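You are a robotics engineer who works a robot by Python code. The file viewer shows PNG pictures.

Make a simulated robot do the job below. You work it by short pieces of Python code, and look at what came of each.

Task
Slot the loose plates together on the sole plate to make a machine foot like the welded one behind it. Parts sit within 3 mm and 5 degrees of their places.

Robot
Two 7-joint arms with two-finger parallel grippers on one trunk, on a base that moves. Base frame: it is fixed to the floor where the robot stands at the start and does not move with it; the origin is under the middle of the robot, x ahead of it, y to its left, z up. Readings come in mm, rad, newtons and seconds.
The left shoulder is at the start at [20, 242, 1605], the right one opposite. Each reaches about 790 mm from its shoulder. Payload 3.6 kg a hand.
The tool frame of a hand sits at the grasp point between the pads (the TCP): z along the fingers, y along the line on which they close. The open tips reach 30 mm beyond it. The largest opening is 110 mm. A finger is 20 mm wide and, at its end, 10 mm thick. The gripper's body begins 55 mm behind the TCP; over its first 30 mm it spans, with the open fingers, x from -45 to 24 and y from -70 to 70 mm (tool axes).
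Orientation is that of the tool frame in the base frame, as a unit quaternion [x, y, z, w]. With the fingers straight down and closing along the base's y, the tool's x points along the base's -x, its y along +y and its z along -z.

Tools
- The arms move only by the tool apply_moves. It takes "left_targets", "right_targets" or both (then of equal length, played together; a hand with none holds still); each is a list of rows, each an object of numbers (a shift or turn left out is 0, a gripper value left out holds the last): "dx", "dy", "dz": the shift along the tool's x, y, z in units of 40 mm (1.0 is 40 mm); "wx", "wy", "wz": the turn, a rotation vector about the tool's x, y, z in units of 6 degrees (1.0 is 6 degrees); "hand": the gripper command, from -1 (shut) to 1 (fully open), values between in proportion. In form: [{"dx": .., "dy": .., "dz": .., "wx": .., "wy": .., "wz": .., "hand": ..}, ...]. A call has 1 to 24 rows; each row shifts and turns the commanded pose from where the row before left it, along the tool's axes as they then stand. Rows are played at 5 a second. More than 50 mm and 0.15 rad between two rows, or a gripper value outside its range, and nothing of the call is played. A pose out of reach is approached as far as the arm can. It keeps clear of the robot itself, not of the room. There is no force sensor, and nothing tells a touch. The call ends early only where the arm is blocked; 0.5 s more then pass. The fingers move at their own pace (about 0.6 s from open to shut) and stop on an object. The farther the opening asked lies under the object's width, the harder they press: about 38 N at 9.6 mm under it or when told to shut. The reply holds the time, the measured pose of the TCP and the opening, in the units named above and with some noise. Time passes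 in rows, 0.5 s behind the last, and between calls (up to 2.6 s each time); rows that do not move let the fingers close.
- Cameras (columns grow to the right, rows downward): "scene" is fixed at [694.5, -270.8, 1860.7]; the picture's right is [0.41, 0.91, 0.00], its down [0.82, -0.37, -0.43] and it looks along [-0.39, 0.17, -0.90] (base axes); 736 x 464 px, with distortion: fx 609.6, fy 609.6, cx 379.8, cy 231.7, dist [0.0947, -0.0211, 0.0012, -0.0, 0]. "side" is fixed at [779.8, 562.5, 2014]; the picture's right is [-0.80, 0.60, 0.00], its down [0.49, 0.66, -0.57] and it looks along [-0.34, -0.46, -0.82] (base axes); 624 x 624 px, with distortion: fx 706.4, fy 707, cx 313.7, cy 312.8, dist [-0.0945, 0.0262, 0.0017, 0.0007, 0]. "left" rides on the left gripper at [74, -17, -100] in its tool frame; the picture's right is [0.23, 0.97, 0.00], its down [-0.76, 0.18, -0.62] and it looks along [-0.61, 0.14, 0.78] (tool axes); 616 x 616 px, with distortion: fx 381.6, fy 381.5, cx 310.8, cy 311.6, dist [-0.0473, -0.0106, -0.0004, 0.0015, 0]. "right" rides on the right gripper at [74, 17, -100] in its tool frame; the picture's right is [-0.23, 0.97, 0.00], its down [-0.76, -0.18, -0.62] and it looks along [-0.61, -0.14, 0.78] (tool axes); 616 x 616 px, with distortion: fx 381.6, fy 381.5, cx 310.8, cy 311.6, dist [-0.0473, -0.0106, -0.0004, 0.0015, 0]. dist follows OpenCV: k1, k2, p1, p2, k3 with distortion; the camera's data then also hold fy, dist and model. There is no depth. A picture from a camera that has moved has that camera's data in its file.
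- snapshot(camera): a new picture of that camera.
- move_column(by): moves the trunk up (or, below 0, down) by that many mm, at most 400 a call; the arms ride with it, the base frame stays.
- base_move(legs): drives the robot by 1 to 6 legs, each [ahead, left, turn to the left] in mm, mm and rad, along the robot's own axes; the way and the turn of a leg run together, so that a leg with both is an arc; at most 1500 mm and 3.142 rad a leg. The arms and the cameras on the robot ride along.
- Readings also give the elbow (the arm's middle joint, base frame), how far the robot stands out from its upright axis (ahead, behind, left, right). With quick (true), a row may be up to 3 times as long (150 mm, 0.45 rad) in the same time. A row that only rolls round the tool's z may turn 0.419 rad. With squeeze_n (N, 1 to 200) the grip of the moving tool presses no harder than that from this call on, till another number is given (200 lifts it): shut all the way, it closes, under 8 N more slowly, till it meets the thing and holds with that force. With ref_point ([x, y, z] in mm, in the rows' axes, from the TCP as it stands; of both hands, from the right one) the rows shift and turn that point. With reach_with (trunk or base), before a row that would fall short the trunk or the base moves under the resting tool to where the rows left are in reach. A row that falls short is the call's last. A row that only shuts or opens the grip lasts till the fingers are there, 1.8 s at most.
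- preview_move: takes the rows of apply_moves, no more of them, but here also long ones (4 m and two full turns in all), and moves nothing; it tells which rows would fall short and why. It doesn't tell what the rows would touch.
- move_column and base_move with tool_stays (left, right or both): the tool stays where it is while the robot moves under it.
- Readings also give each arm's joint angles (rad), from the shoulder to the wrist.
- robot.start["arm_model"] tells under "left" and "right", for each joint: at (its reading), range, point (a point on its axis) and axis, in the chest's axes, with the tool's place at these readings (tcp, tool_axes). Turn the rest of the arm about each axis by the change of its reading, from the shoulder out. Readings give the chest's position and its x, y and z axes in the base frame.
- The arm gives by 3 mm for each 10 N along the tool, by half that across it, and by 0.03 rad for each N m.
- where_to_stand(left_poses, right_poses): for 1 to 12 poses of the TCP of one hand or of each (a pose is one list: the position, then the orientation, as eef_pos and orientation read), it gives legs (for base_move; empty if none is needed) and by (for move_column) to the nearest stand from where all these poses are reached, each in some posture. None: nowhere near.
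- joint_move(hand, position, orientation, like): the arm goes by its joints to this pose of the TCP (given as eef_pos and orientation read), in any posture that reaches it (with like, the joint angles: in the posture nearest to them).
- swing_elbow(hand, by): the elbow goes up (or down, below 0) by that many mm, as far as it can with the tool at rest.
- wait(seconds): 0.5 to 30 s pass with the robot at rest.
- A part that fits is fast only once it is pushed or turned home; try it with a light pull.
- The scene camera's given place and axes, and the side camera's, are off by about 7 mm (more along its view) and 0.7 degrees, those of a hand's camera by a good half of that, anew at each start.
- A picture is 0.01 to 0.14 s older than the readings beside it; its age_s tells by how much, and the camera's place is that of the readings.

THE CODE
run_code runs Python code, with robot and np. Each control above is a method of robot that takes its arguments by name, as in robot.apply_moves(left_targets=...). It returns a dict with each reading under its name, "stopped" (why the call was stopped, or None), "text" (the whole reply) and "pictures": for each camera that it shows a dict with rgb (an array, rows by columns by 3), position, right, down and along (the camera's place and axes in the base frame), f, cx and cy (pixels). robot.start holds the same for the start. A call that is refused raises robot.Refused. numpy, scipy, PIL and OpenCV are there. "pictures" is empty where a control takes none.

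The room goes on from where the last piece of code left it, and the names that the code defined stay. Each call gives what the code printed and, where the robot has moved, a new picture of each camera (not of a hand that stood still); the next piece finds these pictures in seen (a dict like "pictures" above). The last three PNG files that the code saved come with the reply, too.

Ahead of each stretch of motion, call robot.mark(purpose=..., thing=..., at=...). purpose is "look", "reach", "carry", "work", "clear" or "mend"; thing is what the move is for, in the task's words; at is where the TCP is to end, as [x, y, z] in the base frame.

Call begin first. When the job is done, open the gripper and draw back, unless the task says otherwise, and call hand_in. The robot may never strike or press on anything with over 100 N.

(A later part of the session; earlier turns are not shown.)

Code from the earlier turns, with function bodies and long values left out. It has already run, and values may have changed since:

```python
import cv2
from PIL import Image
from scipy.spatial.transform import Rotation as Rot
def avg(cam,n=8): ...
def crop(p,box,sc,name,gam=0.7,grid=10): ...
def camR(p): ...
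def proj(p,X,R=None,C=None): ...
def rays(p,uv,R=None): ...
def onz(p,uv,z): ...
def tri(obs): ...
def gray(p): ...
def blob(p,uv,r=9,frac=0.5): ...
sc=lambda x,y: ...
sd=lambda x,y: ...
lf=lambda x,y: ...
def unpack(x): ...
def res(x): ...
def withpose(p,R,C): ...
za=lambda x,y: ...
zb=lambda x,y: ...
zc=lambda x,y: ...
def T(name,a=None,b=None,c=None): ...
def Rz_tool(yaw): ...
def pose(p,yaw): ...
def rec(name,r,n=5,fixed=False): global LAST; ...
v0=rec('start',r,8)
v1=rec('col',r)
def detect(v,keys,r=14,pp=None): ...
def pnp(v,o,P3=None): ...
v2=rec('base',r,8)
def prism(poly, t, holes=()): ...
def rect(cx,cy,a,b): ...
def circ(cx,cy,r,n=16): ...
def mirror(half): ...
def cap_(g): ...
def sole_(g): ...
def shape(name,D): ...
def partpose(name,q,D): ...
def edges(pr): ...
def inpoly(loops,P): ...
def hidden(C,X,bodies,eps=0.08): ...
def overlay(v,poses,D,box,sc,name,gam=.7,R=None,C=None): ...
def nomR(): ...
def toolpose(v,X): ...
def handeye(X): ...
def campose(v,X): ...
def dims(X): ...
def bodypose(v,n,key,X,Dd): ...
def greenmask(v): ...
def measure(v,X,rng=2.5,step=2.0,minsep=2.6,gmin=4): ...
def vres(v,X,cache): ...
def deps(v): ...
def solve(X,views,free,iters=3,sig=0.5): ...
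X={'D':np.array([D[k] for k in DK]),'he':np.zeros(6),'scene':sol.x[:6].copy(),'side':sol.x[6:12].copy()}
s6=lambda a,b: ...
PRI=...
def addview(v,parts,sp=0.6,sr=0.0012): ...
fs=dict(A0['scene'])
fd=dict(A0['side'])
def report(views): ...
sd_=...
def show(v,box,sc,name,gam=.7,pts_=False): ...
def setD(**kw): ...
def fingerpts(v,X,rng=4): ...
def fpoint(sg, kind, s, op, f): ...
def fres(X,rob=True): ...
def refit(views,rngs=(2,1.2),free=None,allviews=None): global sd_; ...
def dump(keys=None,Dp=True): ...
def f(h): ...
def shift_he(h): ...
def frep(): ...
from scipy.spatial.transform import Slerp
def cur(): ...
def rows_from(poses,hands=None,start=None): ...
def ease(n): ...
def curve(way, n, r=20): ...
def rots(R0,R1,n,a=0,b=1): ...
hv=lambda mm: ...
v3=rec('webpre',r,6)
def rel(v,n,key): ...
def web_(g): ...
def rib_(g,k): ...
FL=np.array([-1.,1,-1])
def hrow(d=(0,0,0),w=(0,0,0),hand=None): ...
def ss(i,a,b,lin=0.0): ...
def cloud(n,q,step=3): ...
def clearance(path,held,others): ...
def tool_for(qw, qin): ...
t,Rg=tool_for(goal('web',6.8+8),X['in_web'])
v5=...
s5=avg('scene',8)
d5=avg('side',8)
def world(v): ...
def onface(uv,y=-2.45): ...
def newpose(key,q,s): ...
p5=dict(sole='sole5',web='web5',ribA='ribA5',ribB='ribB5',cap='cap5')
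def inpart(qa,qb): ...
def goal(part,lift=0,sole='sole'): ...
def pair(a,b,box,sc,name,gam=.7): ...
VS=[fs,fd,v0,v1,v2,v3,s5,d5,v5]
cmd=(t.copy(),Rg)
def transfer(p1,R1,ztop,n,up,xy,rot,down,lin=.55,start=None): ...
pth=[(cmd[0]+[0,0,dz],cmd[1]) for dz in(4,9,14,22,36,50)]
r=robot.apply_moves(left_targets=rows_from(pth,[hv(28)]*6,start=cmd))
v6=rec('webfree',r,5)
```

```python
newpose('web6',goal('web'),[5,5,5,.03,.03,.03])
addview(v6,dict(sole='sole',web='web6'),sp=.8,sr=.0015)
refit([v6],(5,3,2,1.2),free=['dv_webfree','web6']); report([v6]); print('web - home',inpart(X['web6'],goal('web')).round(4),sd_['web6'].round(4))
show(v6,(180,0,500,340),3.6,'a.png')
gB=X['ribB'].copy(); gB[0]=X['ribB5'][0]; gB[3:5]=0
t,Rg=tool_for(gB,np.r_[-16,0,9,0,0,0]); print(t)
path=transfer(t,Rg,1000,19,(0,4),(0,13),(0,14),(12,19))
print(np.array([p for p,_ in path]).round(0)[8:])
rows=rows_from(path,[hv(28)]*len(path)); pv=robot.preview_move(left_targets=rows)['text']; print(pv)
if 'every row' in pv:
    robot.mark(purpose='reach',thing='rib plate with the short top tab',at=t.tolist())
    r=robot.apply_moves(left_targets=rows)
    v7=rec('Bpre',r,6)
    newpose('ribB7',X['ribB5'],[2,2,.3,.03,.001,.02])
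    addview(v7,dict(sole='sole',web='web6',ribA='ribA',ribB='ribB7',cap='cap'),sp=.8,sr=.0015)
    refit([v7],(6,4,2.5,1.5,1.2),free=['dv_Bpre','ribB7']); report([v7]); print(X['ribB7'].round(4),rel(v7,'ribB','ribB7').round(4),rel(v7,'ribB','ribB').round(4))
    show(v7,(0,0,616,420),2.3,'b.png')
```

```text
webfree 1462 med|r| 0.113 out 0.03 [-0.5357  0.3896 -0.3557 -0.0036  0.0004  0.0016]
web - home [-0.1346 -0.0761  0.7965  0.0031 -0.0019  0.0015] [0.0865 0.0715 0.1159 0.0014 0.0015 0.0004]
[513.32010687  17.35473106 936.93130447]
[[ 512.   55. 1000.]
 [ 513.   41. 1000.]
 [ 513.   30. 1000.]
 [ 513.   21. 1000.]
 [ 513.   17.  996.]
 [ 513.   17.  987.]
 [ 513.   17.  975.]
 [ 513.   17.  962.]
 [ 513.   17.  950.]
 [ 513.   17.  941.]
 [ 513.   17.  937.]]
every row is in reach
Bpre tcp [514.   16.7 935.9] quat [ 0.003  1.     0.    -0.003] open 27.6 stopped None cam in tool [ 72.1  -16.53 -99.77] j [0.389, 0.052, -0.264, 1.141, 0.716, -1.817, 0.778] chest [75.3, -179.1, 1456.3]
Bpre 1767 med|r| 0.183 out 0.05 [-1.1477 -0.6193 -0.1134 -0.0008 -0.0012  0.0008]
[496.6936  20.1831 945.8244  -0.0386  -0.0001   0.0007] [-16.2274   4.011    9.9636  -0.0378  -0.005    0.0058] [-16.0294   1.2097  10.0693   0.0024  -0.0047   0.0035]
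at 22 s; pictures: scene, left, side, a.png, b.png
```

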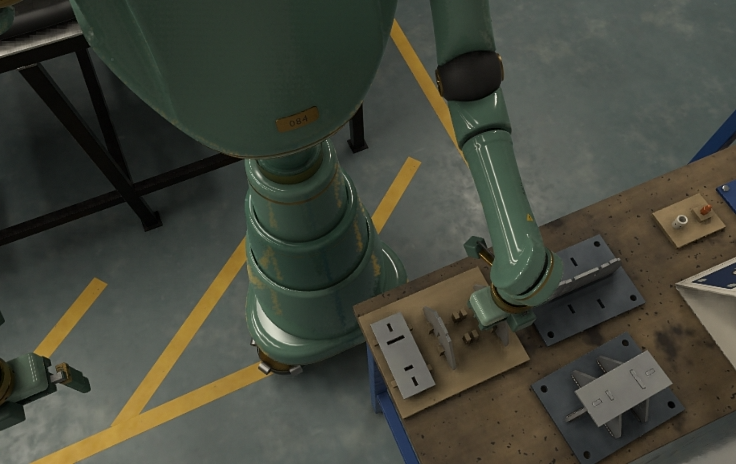

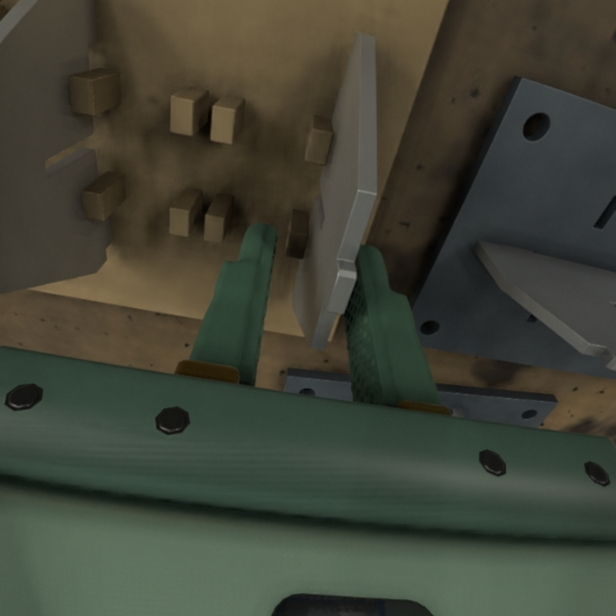

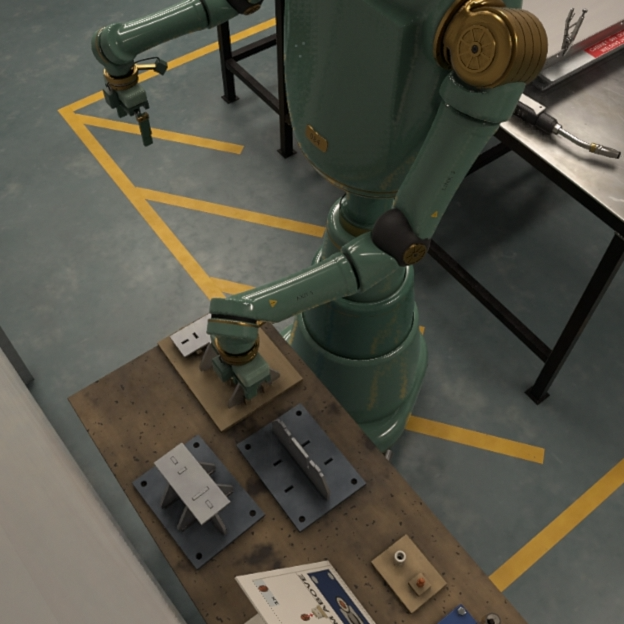

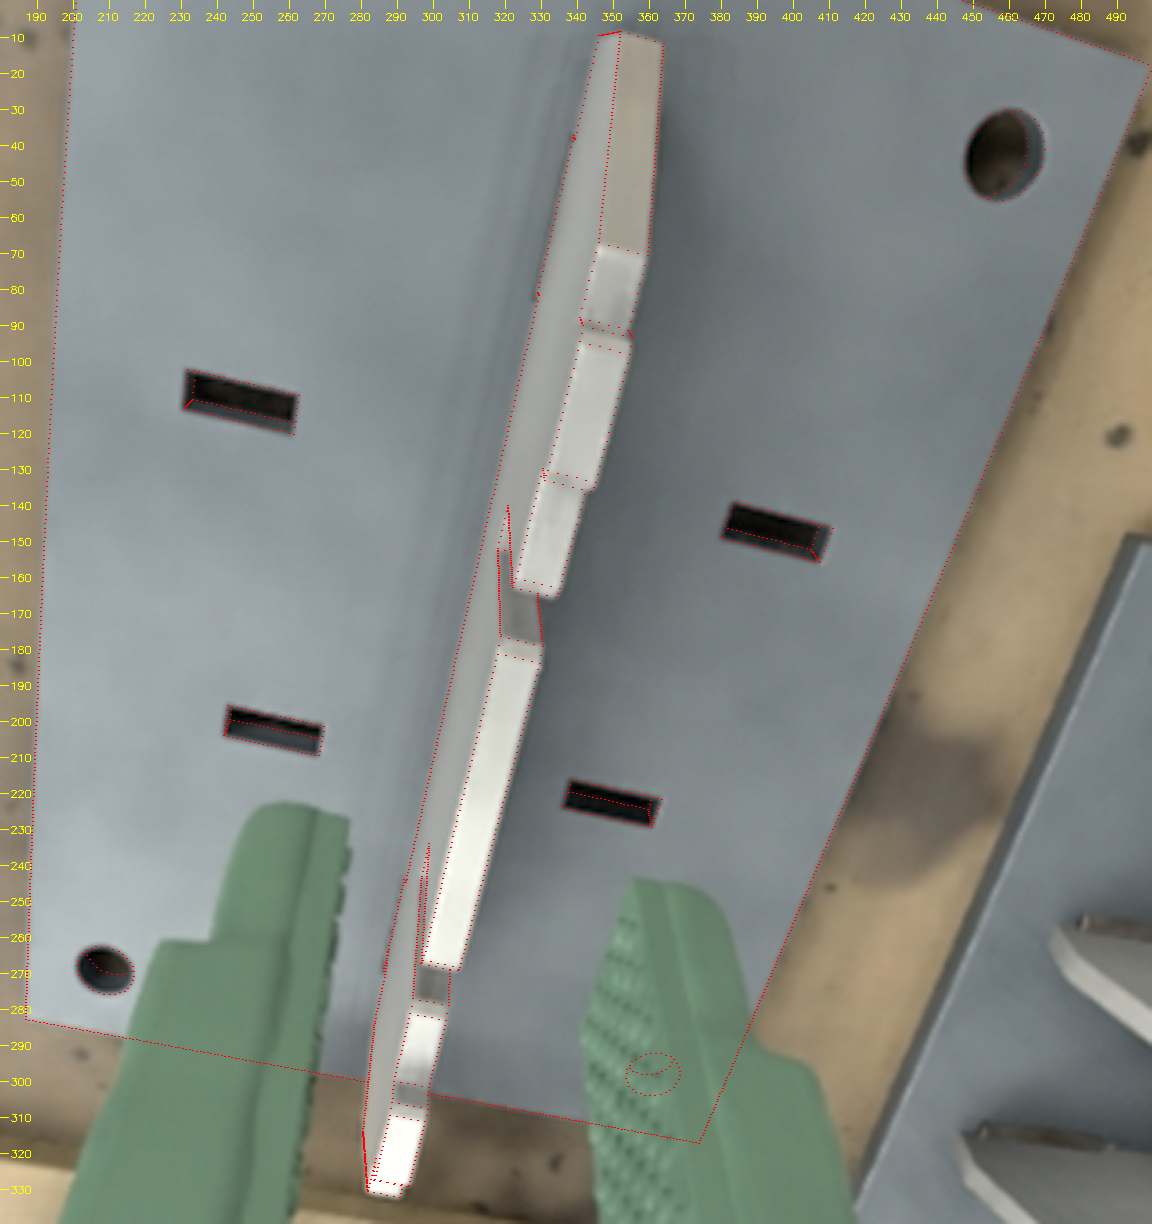

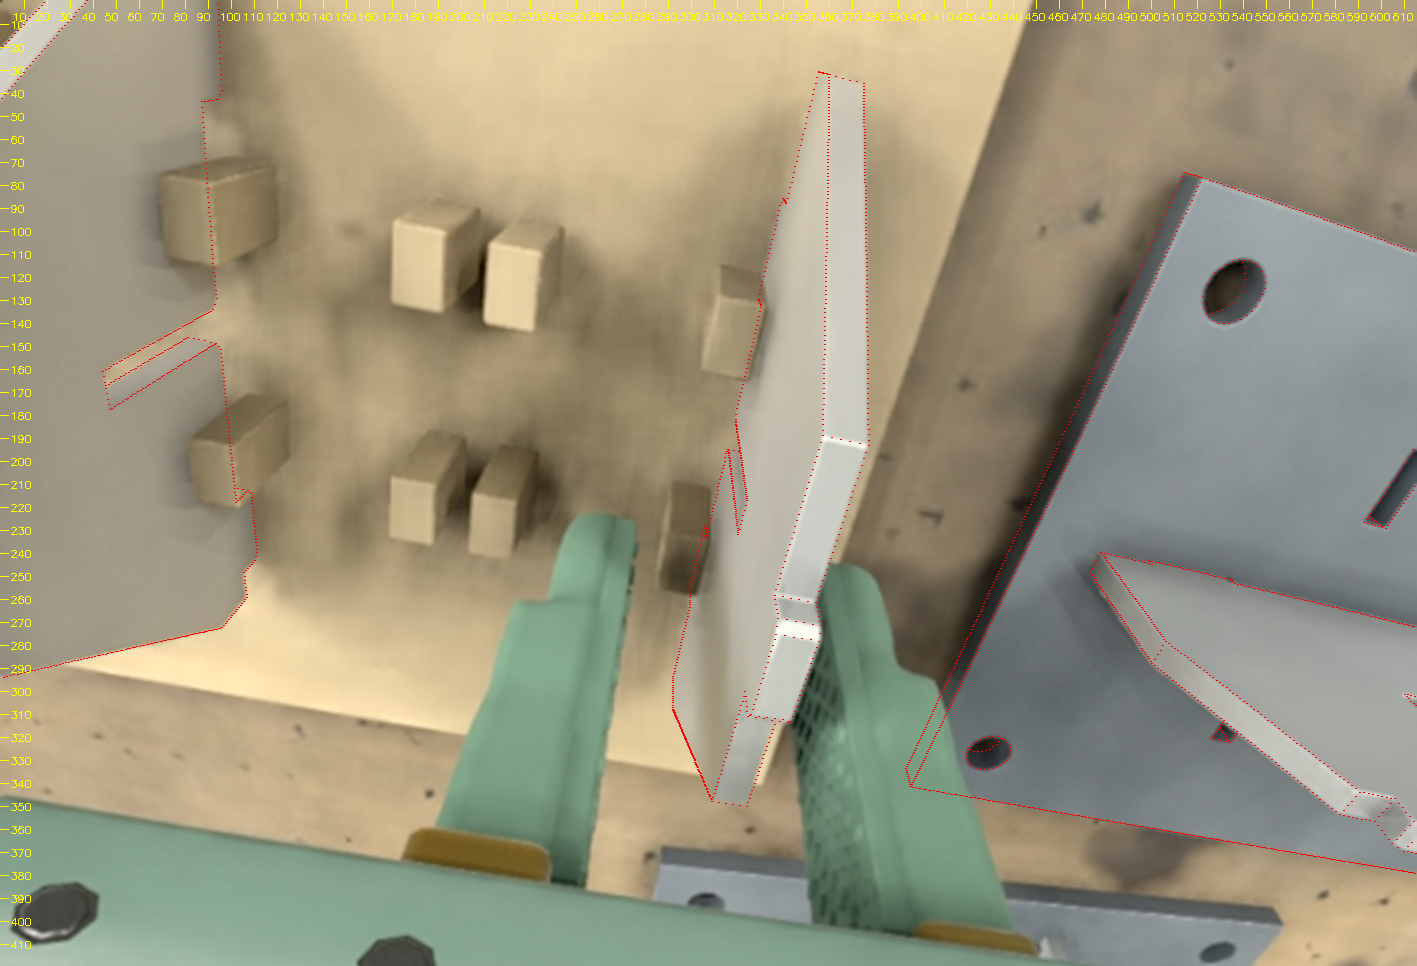

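```python
robot.mark(purpose='reach',thing='rib plate with the short top tab',at=[514,17.9,935.9])
r=robot.apply_moves(left_targets=[hrow((0,1.2,0),(0.0024,-0.0047,0.0035),hv(16)),hrow(hand=-1)])
v8=rec('Bgrip',r,5)
newpose('ribB8',X['ribB'],[2,2,.3,.03,.001,.02])
addview(v8,dict(sole='sole',web='web6',ribA='ribA',ribB='ribB8',cap='cap'),sp=.8,sr=.0015); X['dv_Bgrip']=X['dv_Bpre'].copy()
refit([v8],(4,2.5,1.5,1.2),free=['dv_Bgrip','ribB8']); report([v8]); m=rel(v8,'ribB','ribB8'); print(inpart(X['ribB8'],X['ribB']).round(4),m.round(4))
if abs(m[1])<.6 and r['left_opening']<6:
    newpose('in_B',m,[3,.5,5,.02,.03,.02])
    robot.mark(purpose='carry',thing='rib plate with the short top tab',at=[514,17.9,951])
    r=robot.apply_moves(left_targets=[hrow((0,0,dz),hand=-1) for dz in(1,2,3,4,4)])
    v9=rec('Blift',r,5)
    addview(v9,dict(sole='sole',web='web6',ribA='ribA',ribB='in_B',cap='cap'),sp=.8,sr=.0015); X['dv_Blift']=X['dv_Bgrip'].copy()
    refit([v9],(5,3,1.5,1.2),free=['dv_Blift','in_B']); report([v9]); print(X['in_B'].round(4),sd_['in_B'].round(4))
    show(v9,(200,0,480,380),3.3,'a.png')
```

```text
Bgrip tcp [512.6  17.7 936.4] quat [-0.002  1.     0.003  0.003] open 4.6 stopped None cam in tool [ 73.27 -16.31 -99.54] j [0.38, 0.056, -0.265, 1.157, 0.707, -1.81, 0.785] chest [75.4, -179.2, 1456.4]
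Bgrip 1775 med|r| 0.172 out 0.07 [-0.1584 -0.429  -0.5968 -0.0023 -0.0002 -0.0003]
[-0.001  -0.3025 -0.4251  0.0022 -0.      0.0043] [-15.5048  -0.0995   9.8002   0.0001   0.0063  -0.001 ]
Blift tcp [512.7  17.4 949.9] quat [-0.001  1.     0.002  0.004] open 4.6 stopped None cam in tool [ 72.94 -17.06 -99.66] j [0.37, 0.049, -0.244, 1.215, 0.724, -1.878, 0.81] chest [75.4, -179.1, 1456.3]
Blift 1881 med|r| 0.177 out 0.07 [-0.1086 -0.2278 -0.6869  0.0001  0.      0.0012]
[-14.941    0.0224   8.6944  -0.0008   0.0166  -0.0012] [0.071  0.0306 0.1614 0.0005 0.0015 0.0008]
at 24 s; pictures: scene, left, side, a.png
```

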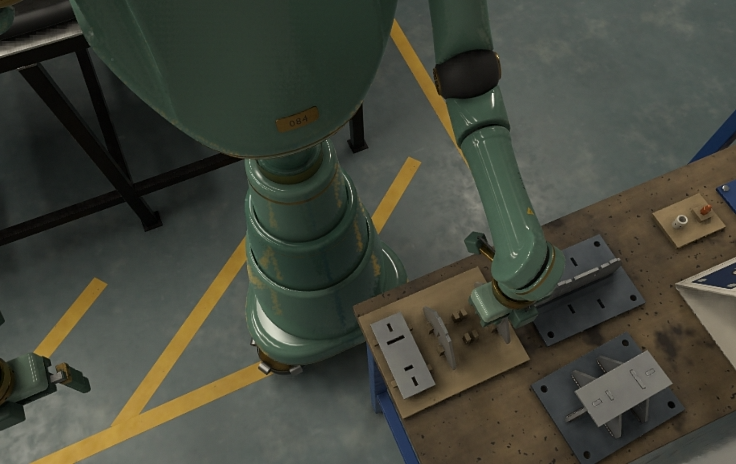

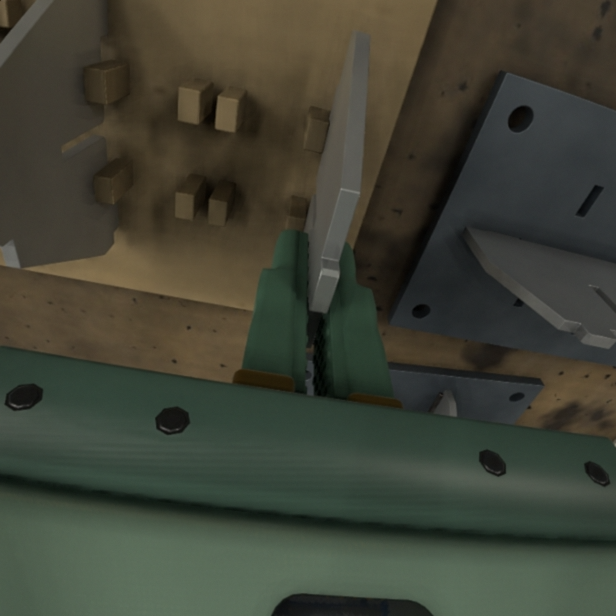

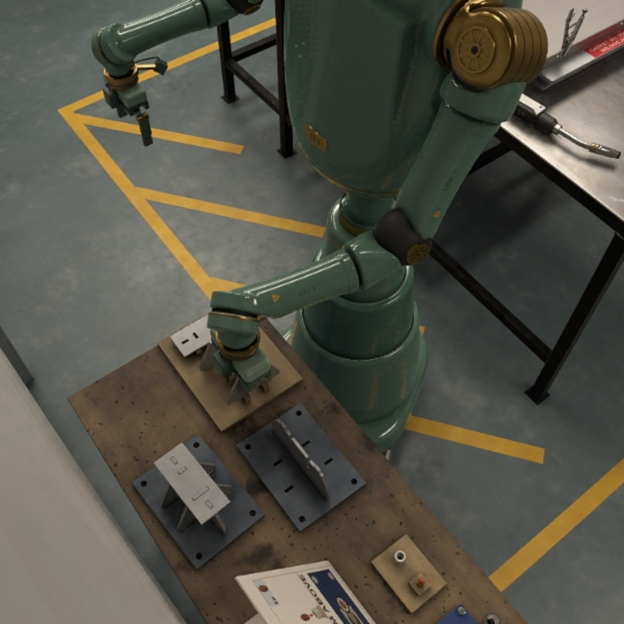

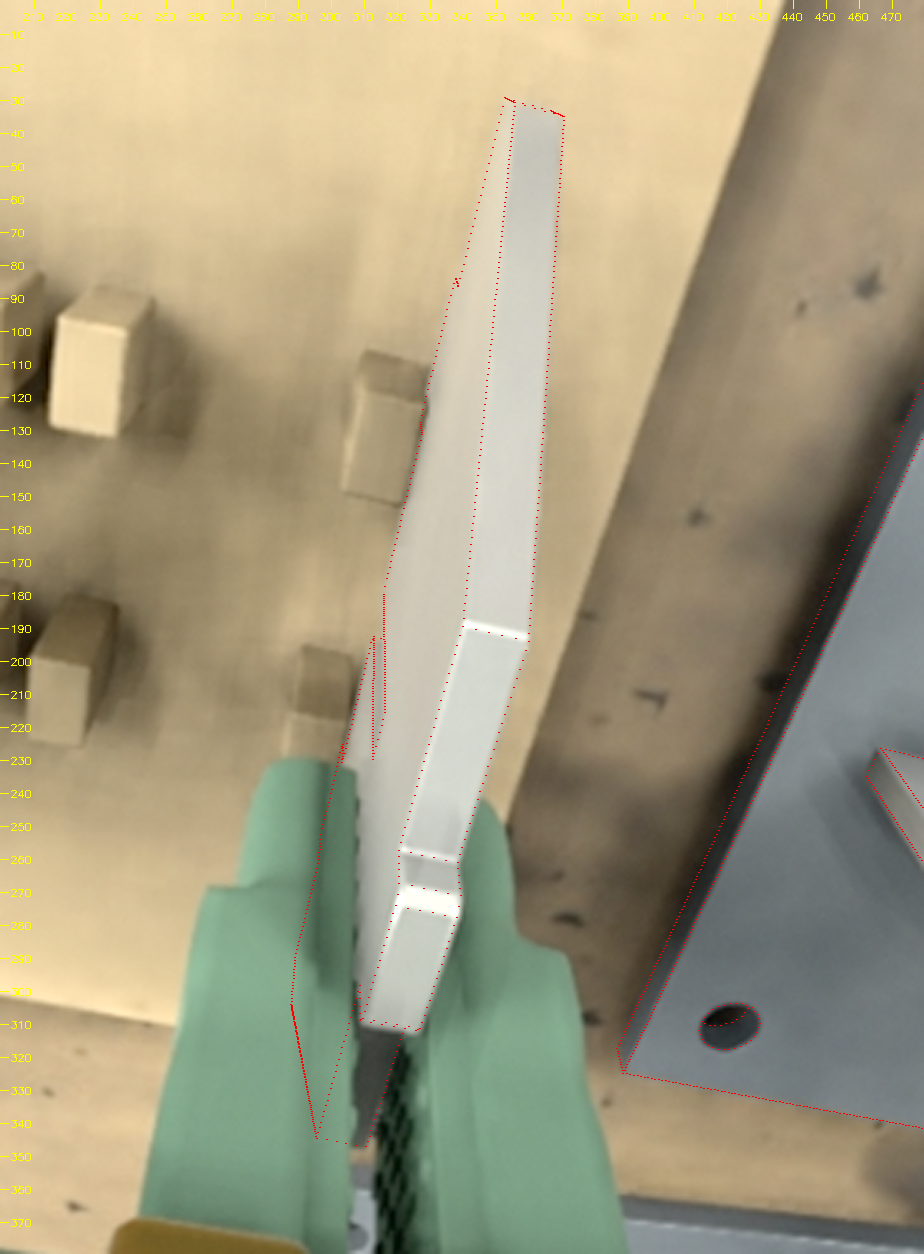

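```python
def inhand_fit(v,name,init,key):
    newpose(key,init,[3,.5,5,.02,.03,.02]); old=dict(v['parts']); v['parts'][name]=key
    refit([v],(3,1.5,1.2),free=['dv_'+v['name'],key]); out=X[key].copy(); v['parts']=old; measure(v,X,1.2); return out
mB=rel(v8,'ribB','ribB8'); a8=inhand_fit(v8,'ribB',X['in_B'],'tmp'); print('grip',a8.round(4),'lifted',X['in_B'].round(4))
biasB=a8-mB; biasB[[1,3,5]]=0; print('bias',biasB.round(4))
qin=X['in_B']-biasB
X['web']=X['web6']
t,Rg=tool_for(goal('ribB',69.5+6.5),qin); print(t)
p0,R0=cur()
pre=[(p0+[0,0,dz],R0) for dz in(3,7,12,18)]
path=pre+transfer(t,Rg,1032,15,(-1,6),(3,12),(3,12),(10,15),start=pre[-1])
print(np.array([p for p,_ in path]).round(0).T)
X['qin']=qin; print(clearance(path,('ribB','qin'),[('ribA','ribA'),('web','web6'),('sole','sole')])); del X['qin']
rows=rows_from(path,[-1]*len(path)); pv=robot.preview_move(left_targets=rows)['text']; print(pv)
if 'every row' in pv and abs(a8[2]-X['in_B'][2])<1:
    robot.mark(purpose='carry',thing='rib plate with the short top tab',at=t.tolist())
    r=robot.apply_moves(left_targets=rows)
    v10=rec('Bhover',r,8)
    newpose('in_B2',X['in_B'],[3,.5,5,.02,.03,.02])
    addview(v10,dict(sole='sole',web='web6',ribB='in_B2'),sp=.8,sr=.0015)
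    refit([v10],(5,3,1.5,1.2),free=['dv_Bhover','in_B2']); report([v10]); print(X['in_B2'].round(4))
    show(v10,(150,0,530,400),3.2,'a.png')
```

```text
grip [-14.941    0.0224   8.6944  -0.0008   0.0166  -0.0012] lifted [-14.941    0.0224   8.6944  -0.0008   0.0166  -0.0012]
bias [ 0.5637  0.     -1.1058  0.      0.0104  0.    ]
[ 524.96999009  151.1559172  1003.82005374]
[[ 513.  513.  513.  513.  513.  513.  513.  513.  514.  516.  518.  520.  522.  523.  524.  525.  525.  525.  525.]
 [  17.   17.   17.   17.   17.   17.   17.   24.   36.   54.   74.   95.  115.  132.  145.  151.  151.  151.  151.]
 [ 953.  957.  962.  968.  981.  993. 1007. 1019. 1028. 1032. 1032. 1032. 1032. 1032. 1029. 1022. 1014. 1007. 1004.]]
[64. 65. 67. 70. 77. 81. 86. 86. 79. 65. 49. 36. 28. 28. 26. 23. 16.  9.  6.]
every row is in reach
Bhover tcp [ 526.8  153.4 1002.1] quat [-0.001  1.    -0.001  0.001] open 4.6 stopped None cam in tool [ 74.93 -16.45 -99.92] j [0.403, 0.22, -0.007, 1.302, 0.923, -2.093, 0.66] chest [74.8, -178.5, 1455.0]
Bhover 1982 med|r| 0.149 out 0.02 [-1.5156 -1.0319  0.1915 -0.0037 -0.0015 -0.0005]
[-15.0649   0.013    8.9643  -0.0019   0.0161  -0.0007]
at 29 s; pictures: scene, left, side, a.png
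```

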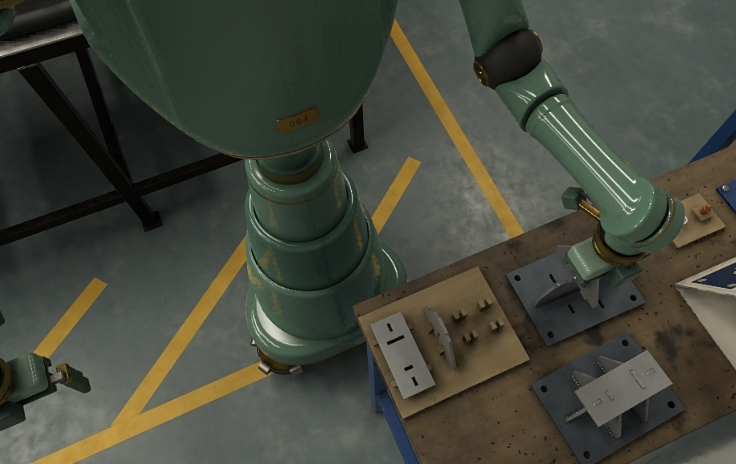

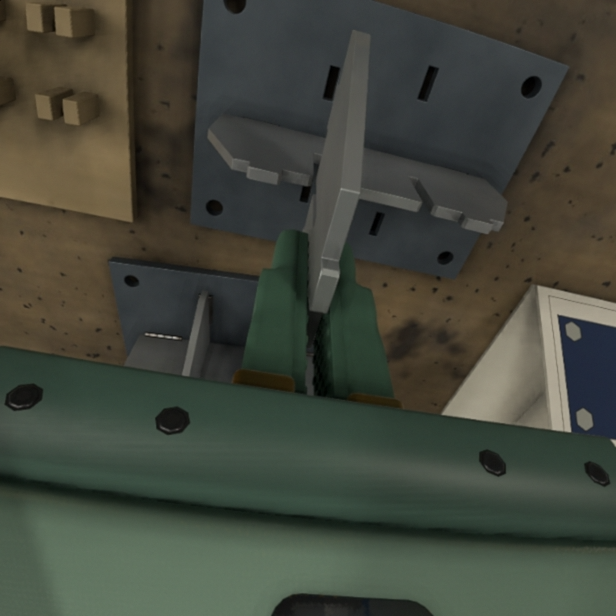

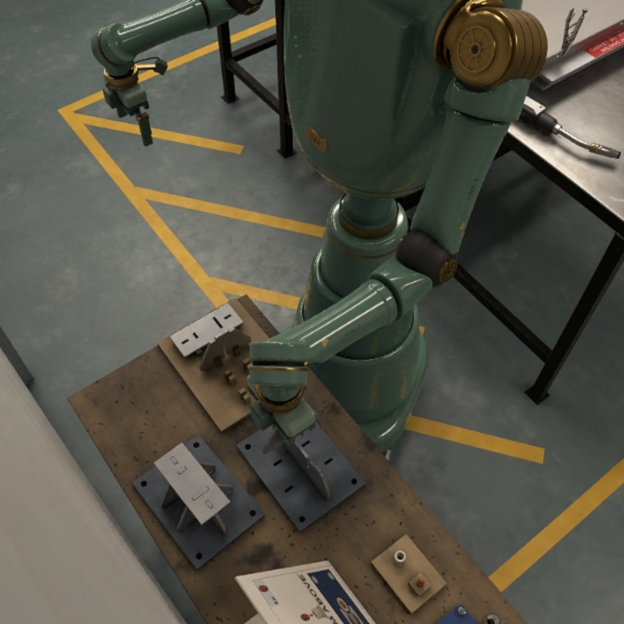

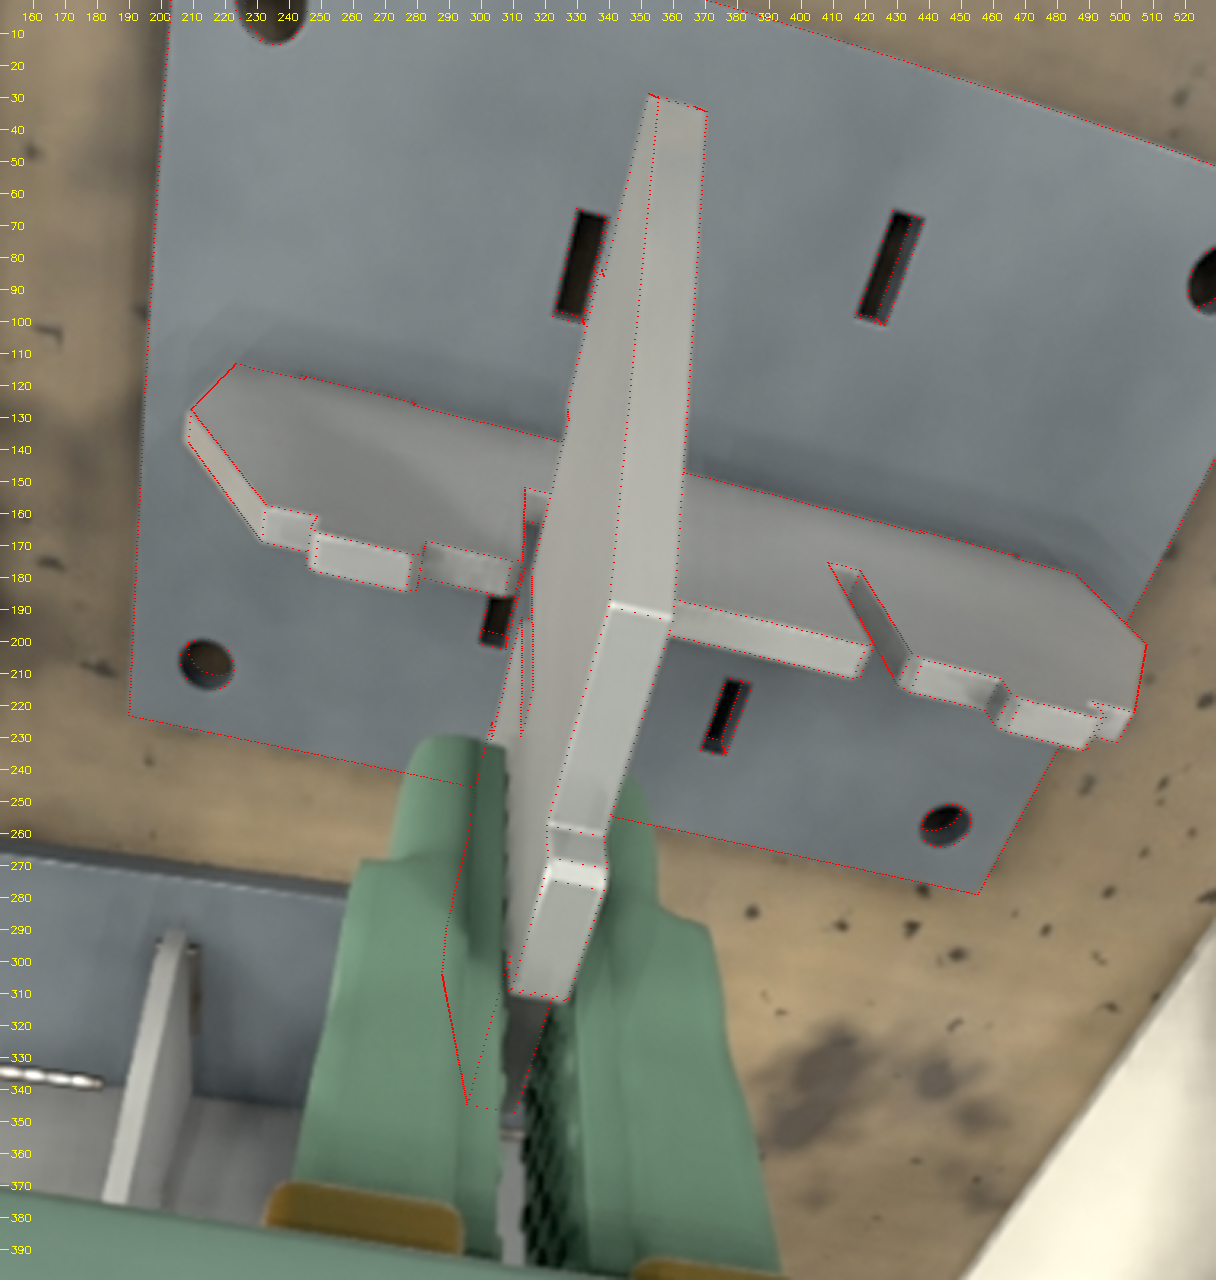

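```python
a8=inhand_fit(v8,'ribB',X['in_B'],'in_tmp'); print('grip',a8.round(4),'lifted',X['in_B'].round(4),'hover',X['in_B2'].round(4))
biasB=a8-mB; biasB[[1,3,5]]=0; print('bias',biasB.round(4))
def heldworld(v,qin):
    Rt,t=toolpose(v,X); M=Rt@np.diag(FL); return np.r_[M@qin[:3]+t,Rot.from_matrix(M@Rot.from_rotvec(qin[3:]).as_matrix()).as_rotvec()]
def err(qw,qg,low):
    e=inpart(qw,qg); b=Rot.from_rotvec(qw[3:]).apply([0,0,-low])-Rot.from_rotvec(qg[3:]).apply([0,0,-low]); return 'top',e[:3].round(2),'bottom',(e[:3]+b).round(2),'rot',e[3:].round(4)
for q in(X['in_B2'],X['in_B2']-biasB,mB): print(*err(heldworld(v10,q),goal('ribB'),76))
s10=avg('scene',8); d10=avg('side',8); s10.update(fixed='scene',name='scene10'); d10.update(fixed='side',name='side10')
newpose('ribB10',heldworld(v10,X['in_B2']-biasB),[2,2,2,.02,.02,.02])
for v in(s10,d10): addview(v,dict(sole='sole',web='web6',ribB='ribB10'))
show(s10,(500,225,660,355),8,'b.png',gam=.6); show(d10,(230,400,380,535),9,'c.png',gam=.6)
```

```text
grip [-15.0127   0.0344   8.8484  -0.0013   0.016   -0.0016] lifted [-14.941    0.0224   8.6944  -0.0008   0.0166  -0.0012] hover [-15.0649   0.013    8.9643  -0.0019   0.0161  -0.0007]
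bias [ 0.492   0.     -0.9518  0.      0.0097  0.    ]
top [ 0.76  1.22 73.69] bottom [-0.22  0.64 73.69] rot [-0.0076  0.013   0.0026]
top [ 0.27  1.23 74.64] bottom [ 0.02  0.65 74.64] rot [-0.0076  0.0033  0.0026]
top [ 0.32  1.12 74.52] bottom [ 0.08  0.69 74.52] rot [-0.0056  0.0031  0.0023]
at 29 s; pictures: b.png, c.png
```

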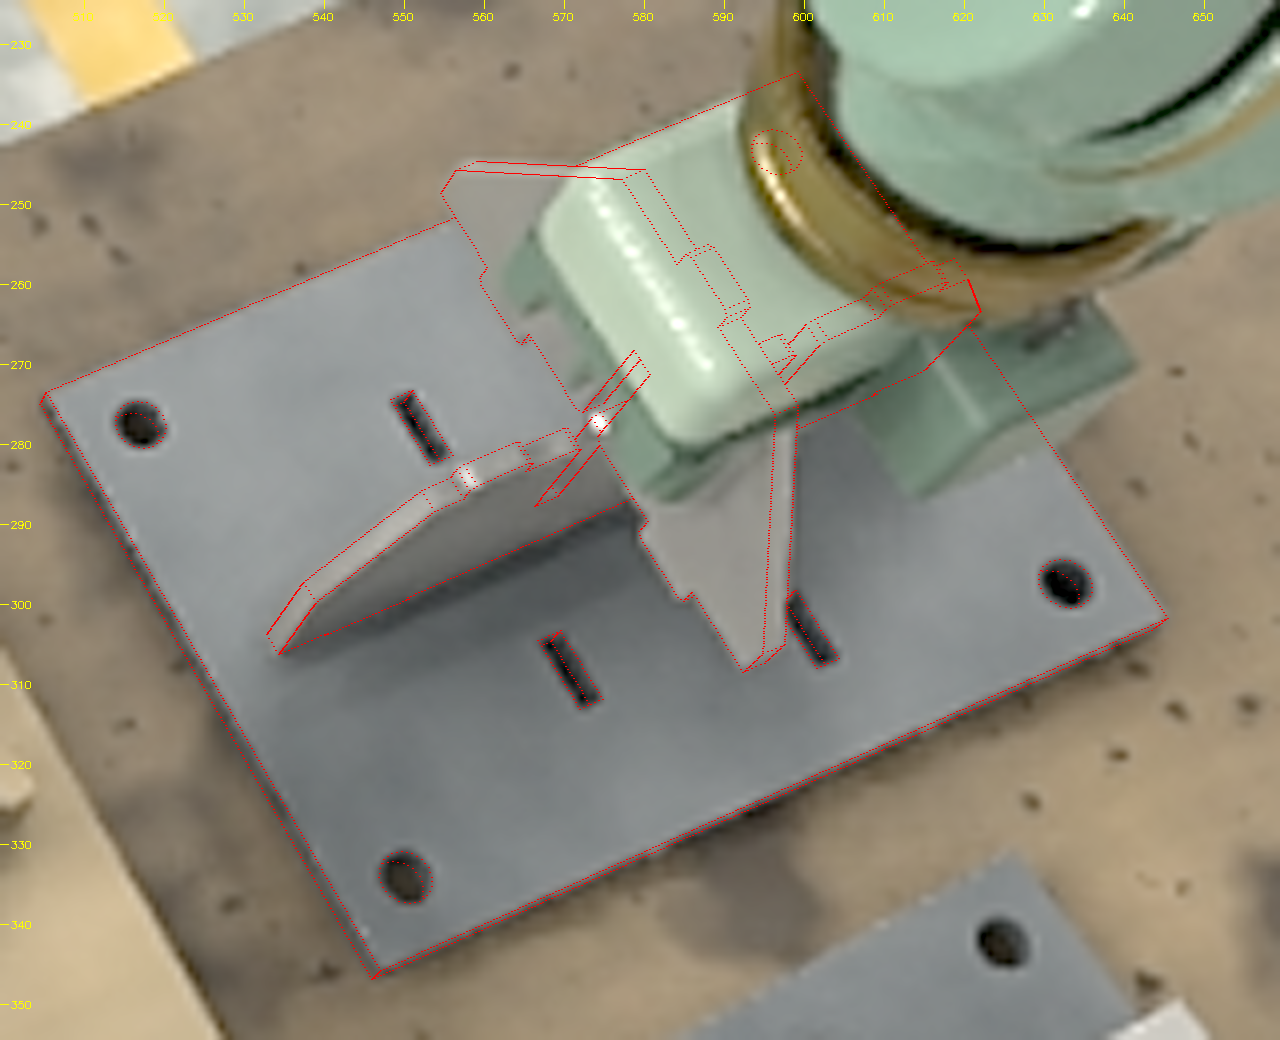

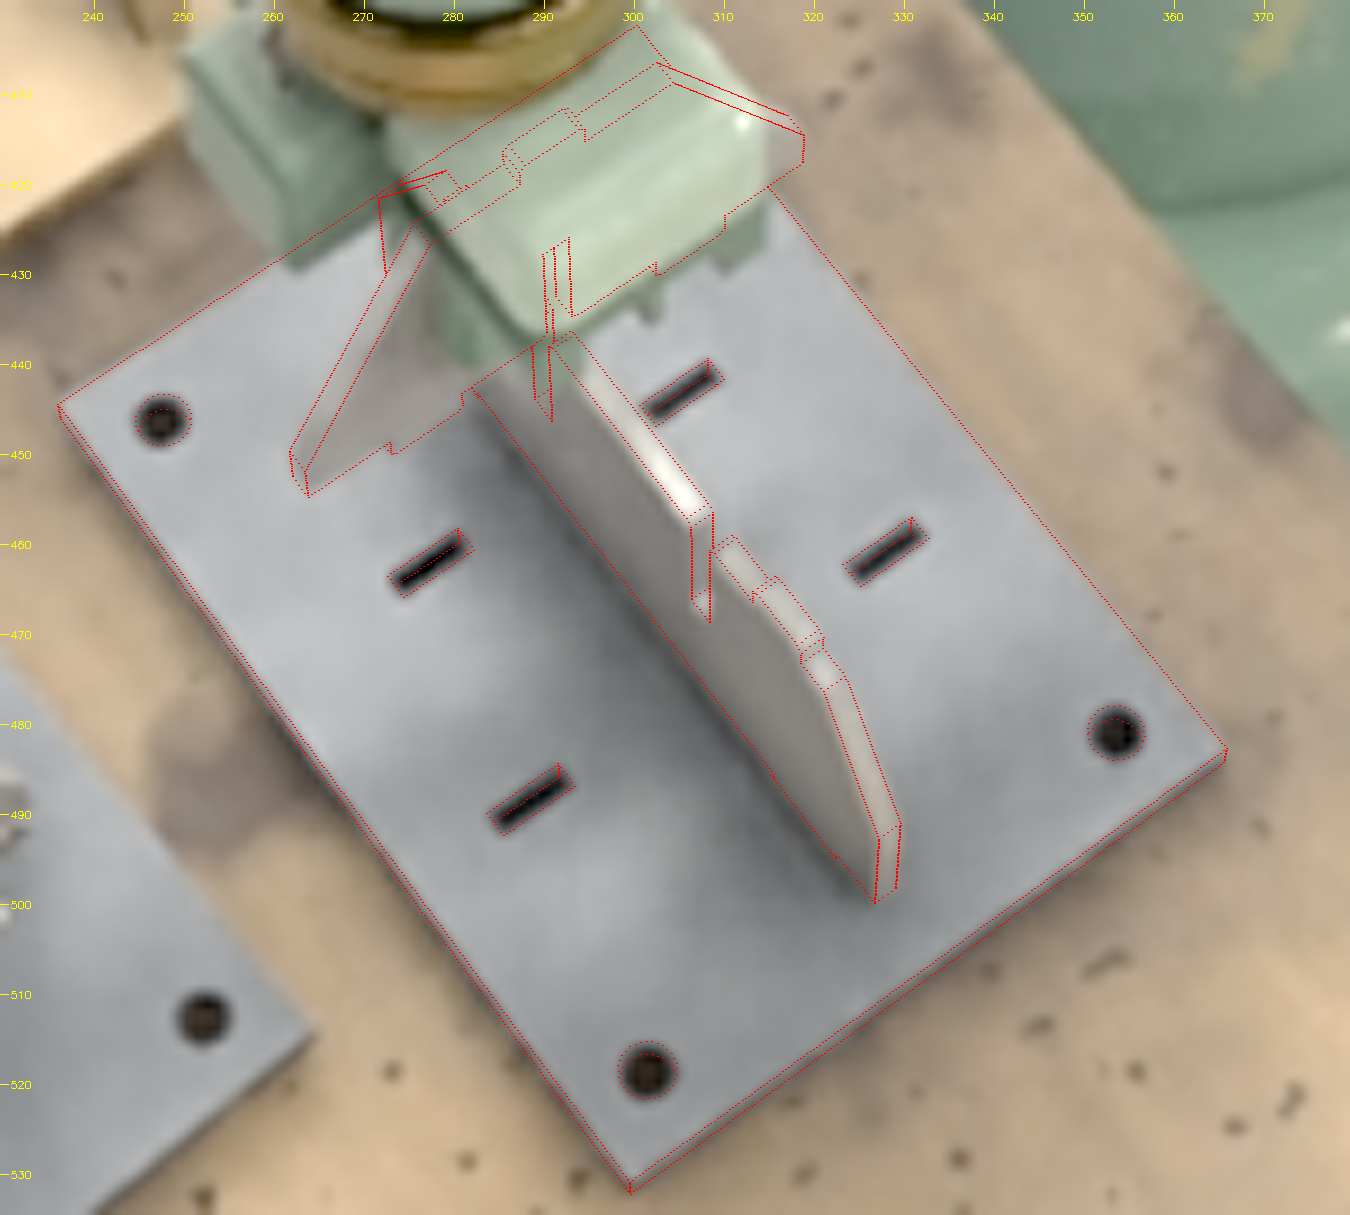

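```python
qB=X['in_B2']-biasB
def vstart(v):
    Rt,t=toolpose(v,X); return t,Rot.from_matrix(Rt)
def down_path(v,part,qin,lifts,extra=np.zeros(3)):
    out=[]
    for L in lifts:
        t,R=tool_for(goal(part,L),qin); out.append((t+extra,R))
    return out
path=down_path(v10,'ribB',qB,[73.5,70,64,56,48,41,35,29,23,17,12.5,10])
rows=rows_from(path,[-1]*len(path),start=vstart(v10))
robot.mark(purpose='carry',thing='rib plate with the short top tab',at=path[-1][0].tolist())
r=robot.apply_moves(left_targets=rows)
v11=rec('Bdown',r,6)
newpose('in_B3',X['in_B2'],[3,.5,5,.02,.03,.02]); newpose('web11',X['web6'],[2,.5,.2,.02,.02,.01])
addview(v11,dict(sole='sole',web='web11',ribB='in_B3'),sp=.8,sr=.0015); X['dv_Bdown']=X['dv_Bhover'].copy()
refit([v11],(5,3,1.5,1.2),free=['dv_Bdown','in_B3','web11']); report([v11]); print(X['in_B3'].round(4),inpart(X['web11'],goal('web')).round(4))
print(*err(heldworld(v11,X['in_B3']-biasB),goal('ribB'),76))
show(v11,(150,0,616,400),3,'a.png')
```

```text
Bdown tcp [524.8 152.6 939. ] quat [-0.001  1.     0.002  0.003] open 4.6 stopped None cam in tool [  71.94  -17.56 -100.2 ] j [0.422, 0.237, -0.103, 1.063, 0.794, -1.754, 0.513] chest [74.7, -178.0, 1455.0]
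Bdown 2349 med|r| 0.134 out 0.03 [ 0.385  -1.9683 -0.3312  0.0019  0.0002 -0.0009]
[-15.5592  -0.1285   9.8791  -0.0002   0.0086  -0.0006] [-0.0102 -0.4569  0.5911 -0.001  -0.0011  0.0001]
top [-0.35 -0.76 11.89] bottom [ 0.15 -0.33 11.89] rot [ 0.0056 -0.0066  0.0025]
at 31 s; pictures: scene, left, side, a.png
```

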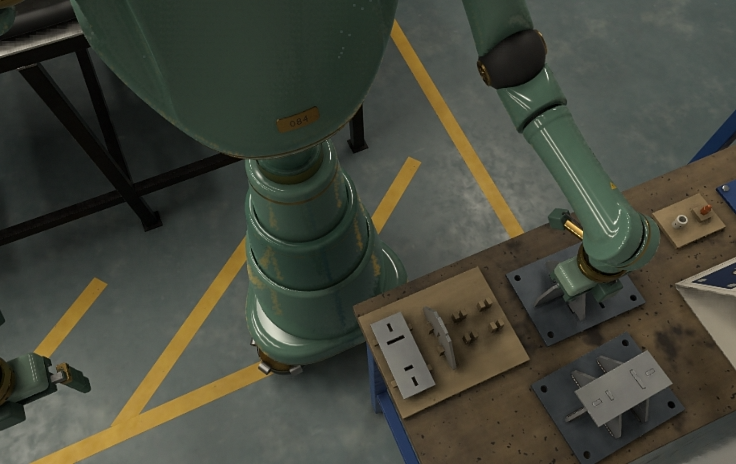

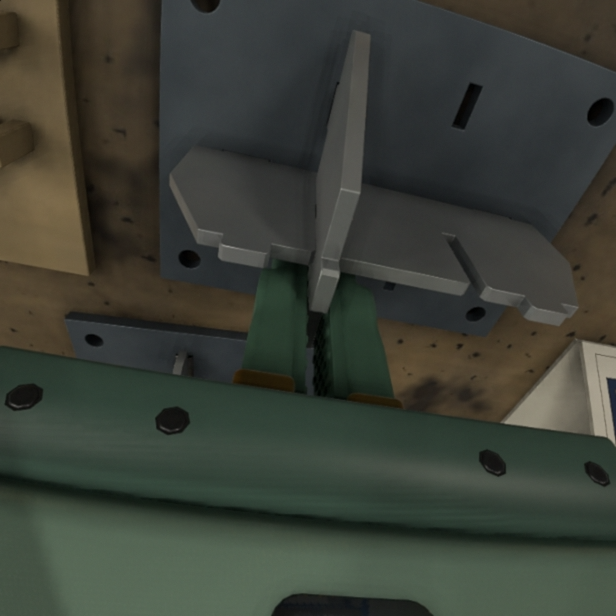

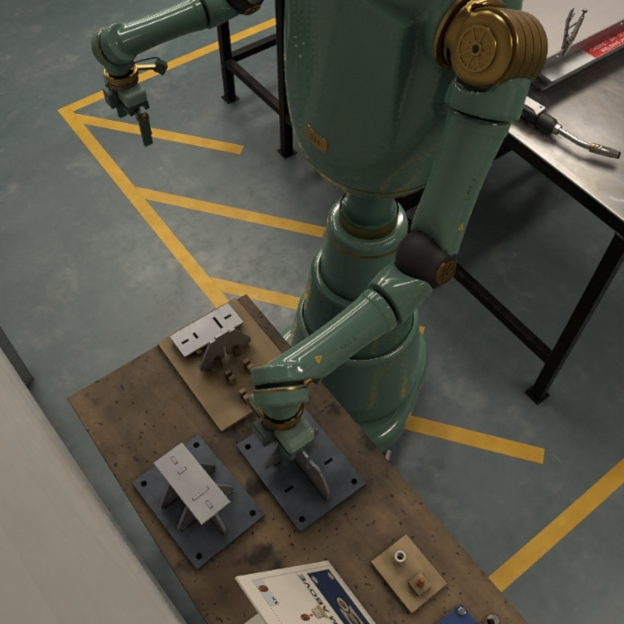

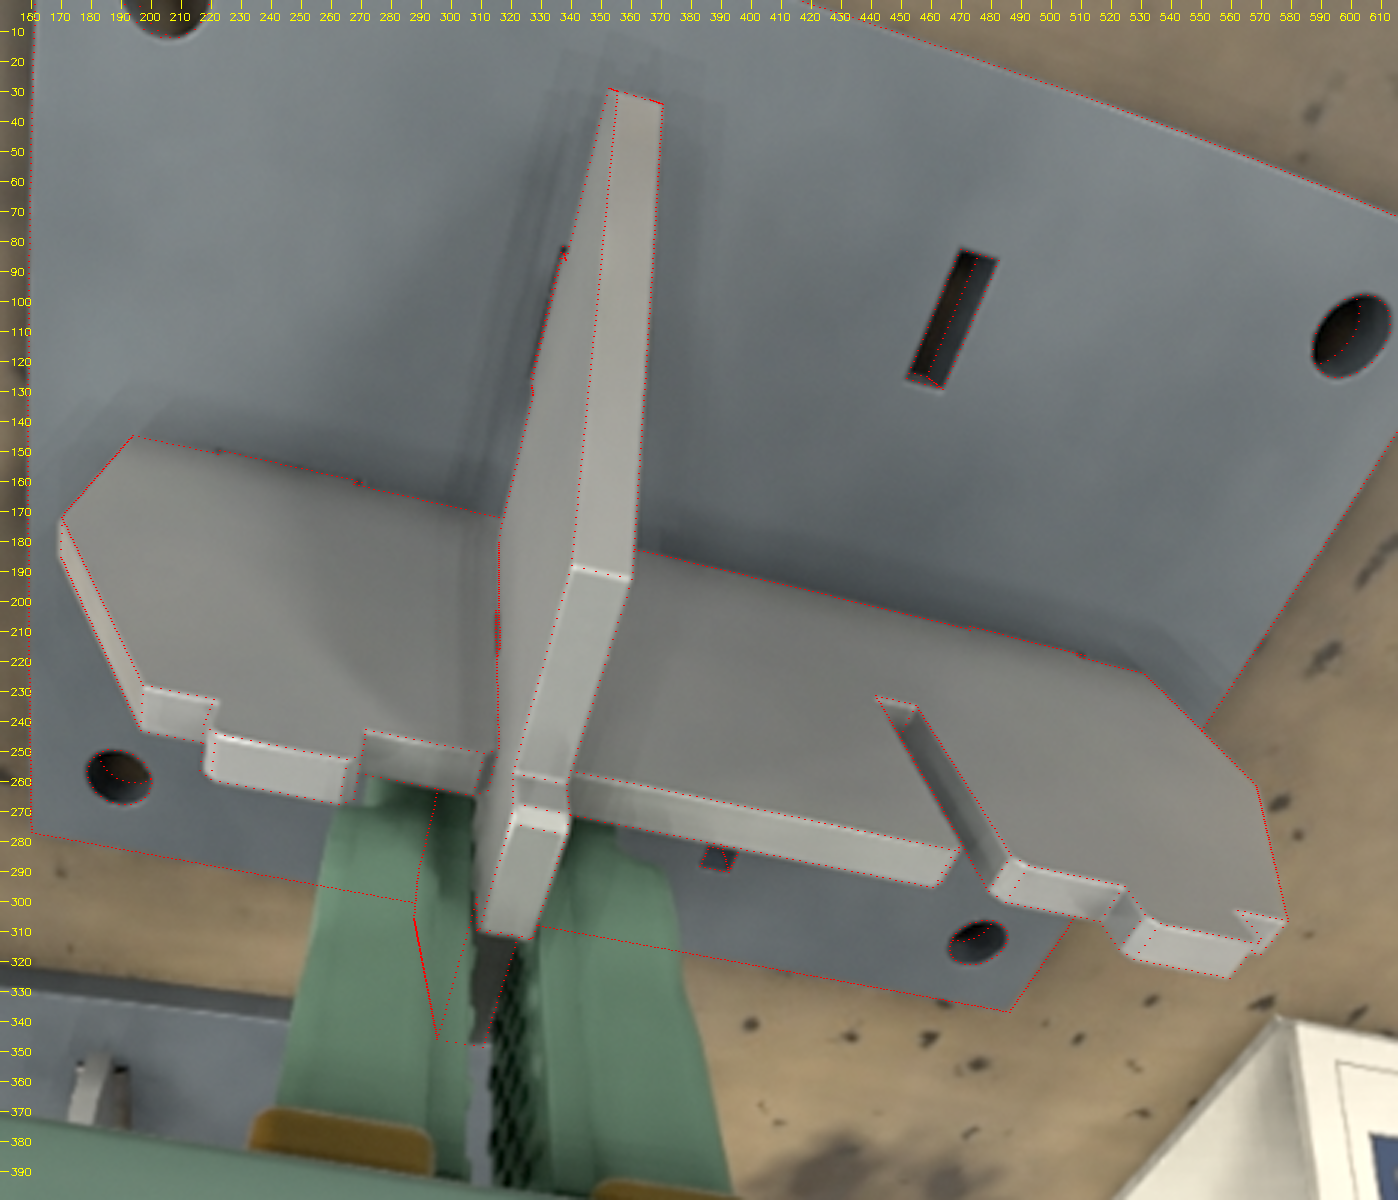

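```python
qB2=qB.copy(); qB2[[1,3,5]]=X['in_B3'][[1,3,5]]
print(*err(heldworld(v11,qB2),goal('ribB'),76))
path=down_path(v11,'ribB',qB2,[10,8,6,4,2,0,-2])
rows=rows_from(path,[-1]*len(path),start=vstart(v11))
robot.mark(purpose='work',thing='rib plate with the short top tab',at=tool_for(goal('ribB',.7),qB2)[0].tolist())
r=robot.apply_moves(left_targets=rows)
v12=rec('Bhome',r,6)
newpose('in_B4',X['in_B3'],[3,.5,5,.02,.03,.02]); newpose('web12',X['web6'],[2,.5,.2,.02,.02,.01])
addview(v12,dict(sole='sole',web='web12',ribB='in_B4'),sp=.8,sr=.0015); X['dv_Bhome']=X['dv_Bdown'].copy()
refit([v12],(5,3,1.5,1.2),free=['dv_Bhome','in_B4','web12']); report([v12]); print(X['in_B4'].round(4),inpart(X['web12'],goal('web')).round(4))
print(*err(heldworld(v12,X['in_B4']),goal('ribB'),76)); print(*err(heldworld(v12,qB2),goal('ribB'),76))
crop(v12,(150,0,616,400),3,'a.png')
```

```text
top [ 0.15 -0.76 10.98] bottom [ 0.07 -0.33 10.98] rot [0.0057 0.001  0.0025]
Bhome tcp [526.6 151.8 926.9] quat [0.003 1.    0.001 0.002] open 4.6 stopped None cam in tool [  74.9   -15.85 -101.73] j [0.435, 0.239, -0.115, 1.005, 0.782, -1.695, 0.475] chest [74.7, -178.6, 1455.1]
Bhome 2076 med|r| 0.113 out 0.03 [-1.4841 -0.8293  1.0063 -0.0012  0.0005  0.0004]
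[-15.8663  -0.2204  10.3974   0.0005   0.0038  -0.0006] [-0.8822  0.0159  1.7908 -0.0022 -0.0068 -0.0016]
top [-0.21 -0.35  0.73] bottom [-0.26 -0.26  0.73] rot [ 0.0013  0.0006 -0.0043]
top [ 0.1  -0.26  0.25] bottom [-0.15 -0.22  0.25] rot [ 0.0005  0.0033 -0.0043]
at 33 s; pictures: scene, left, side, a.png
```

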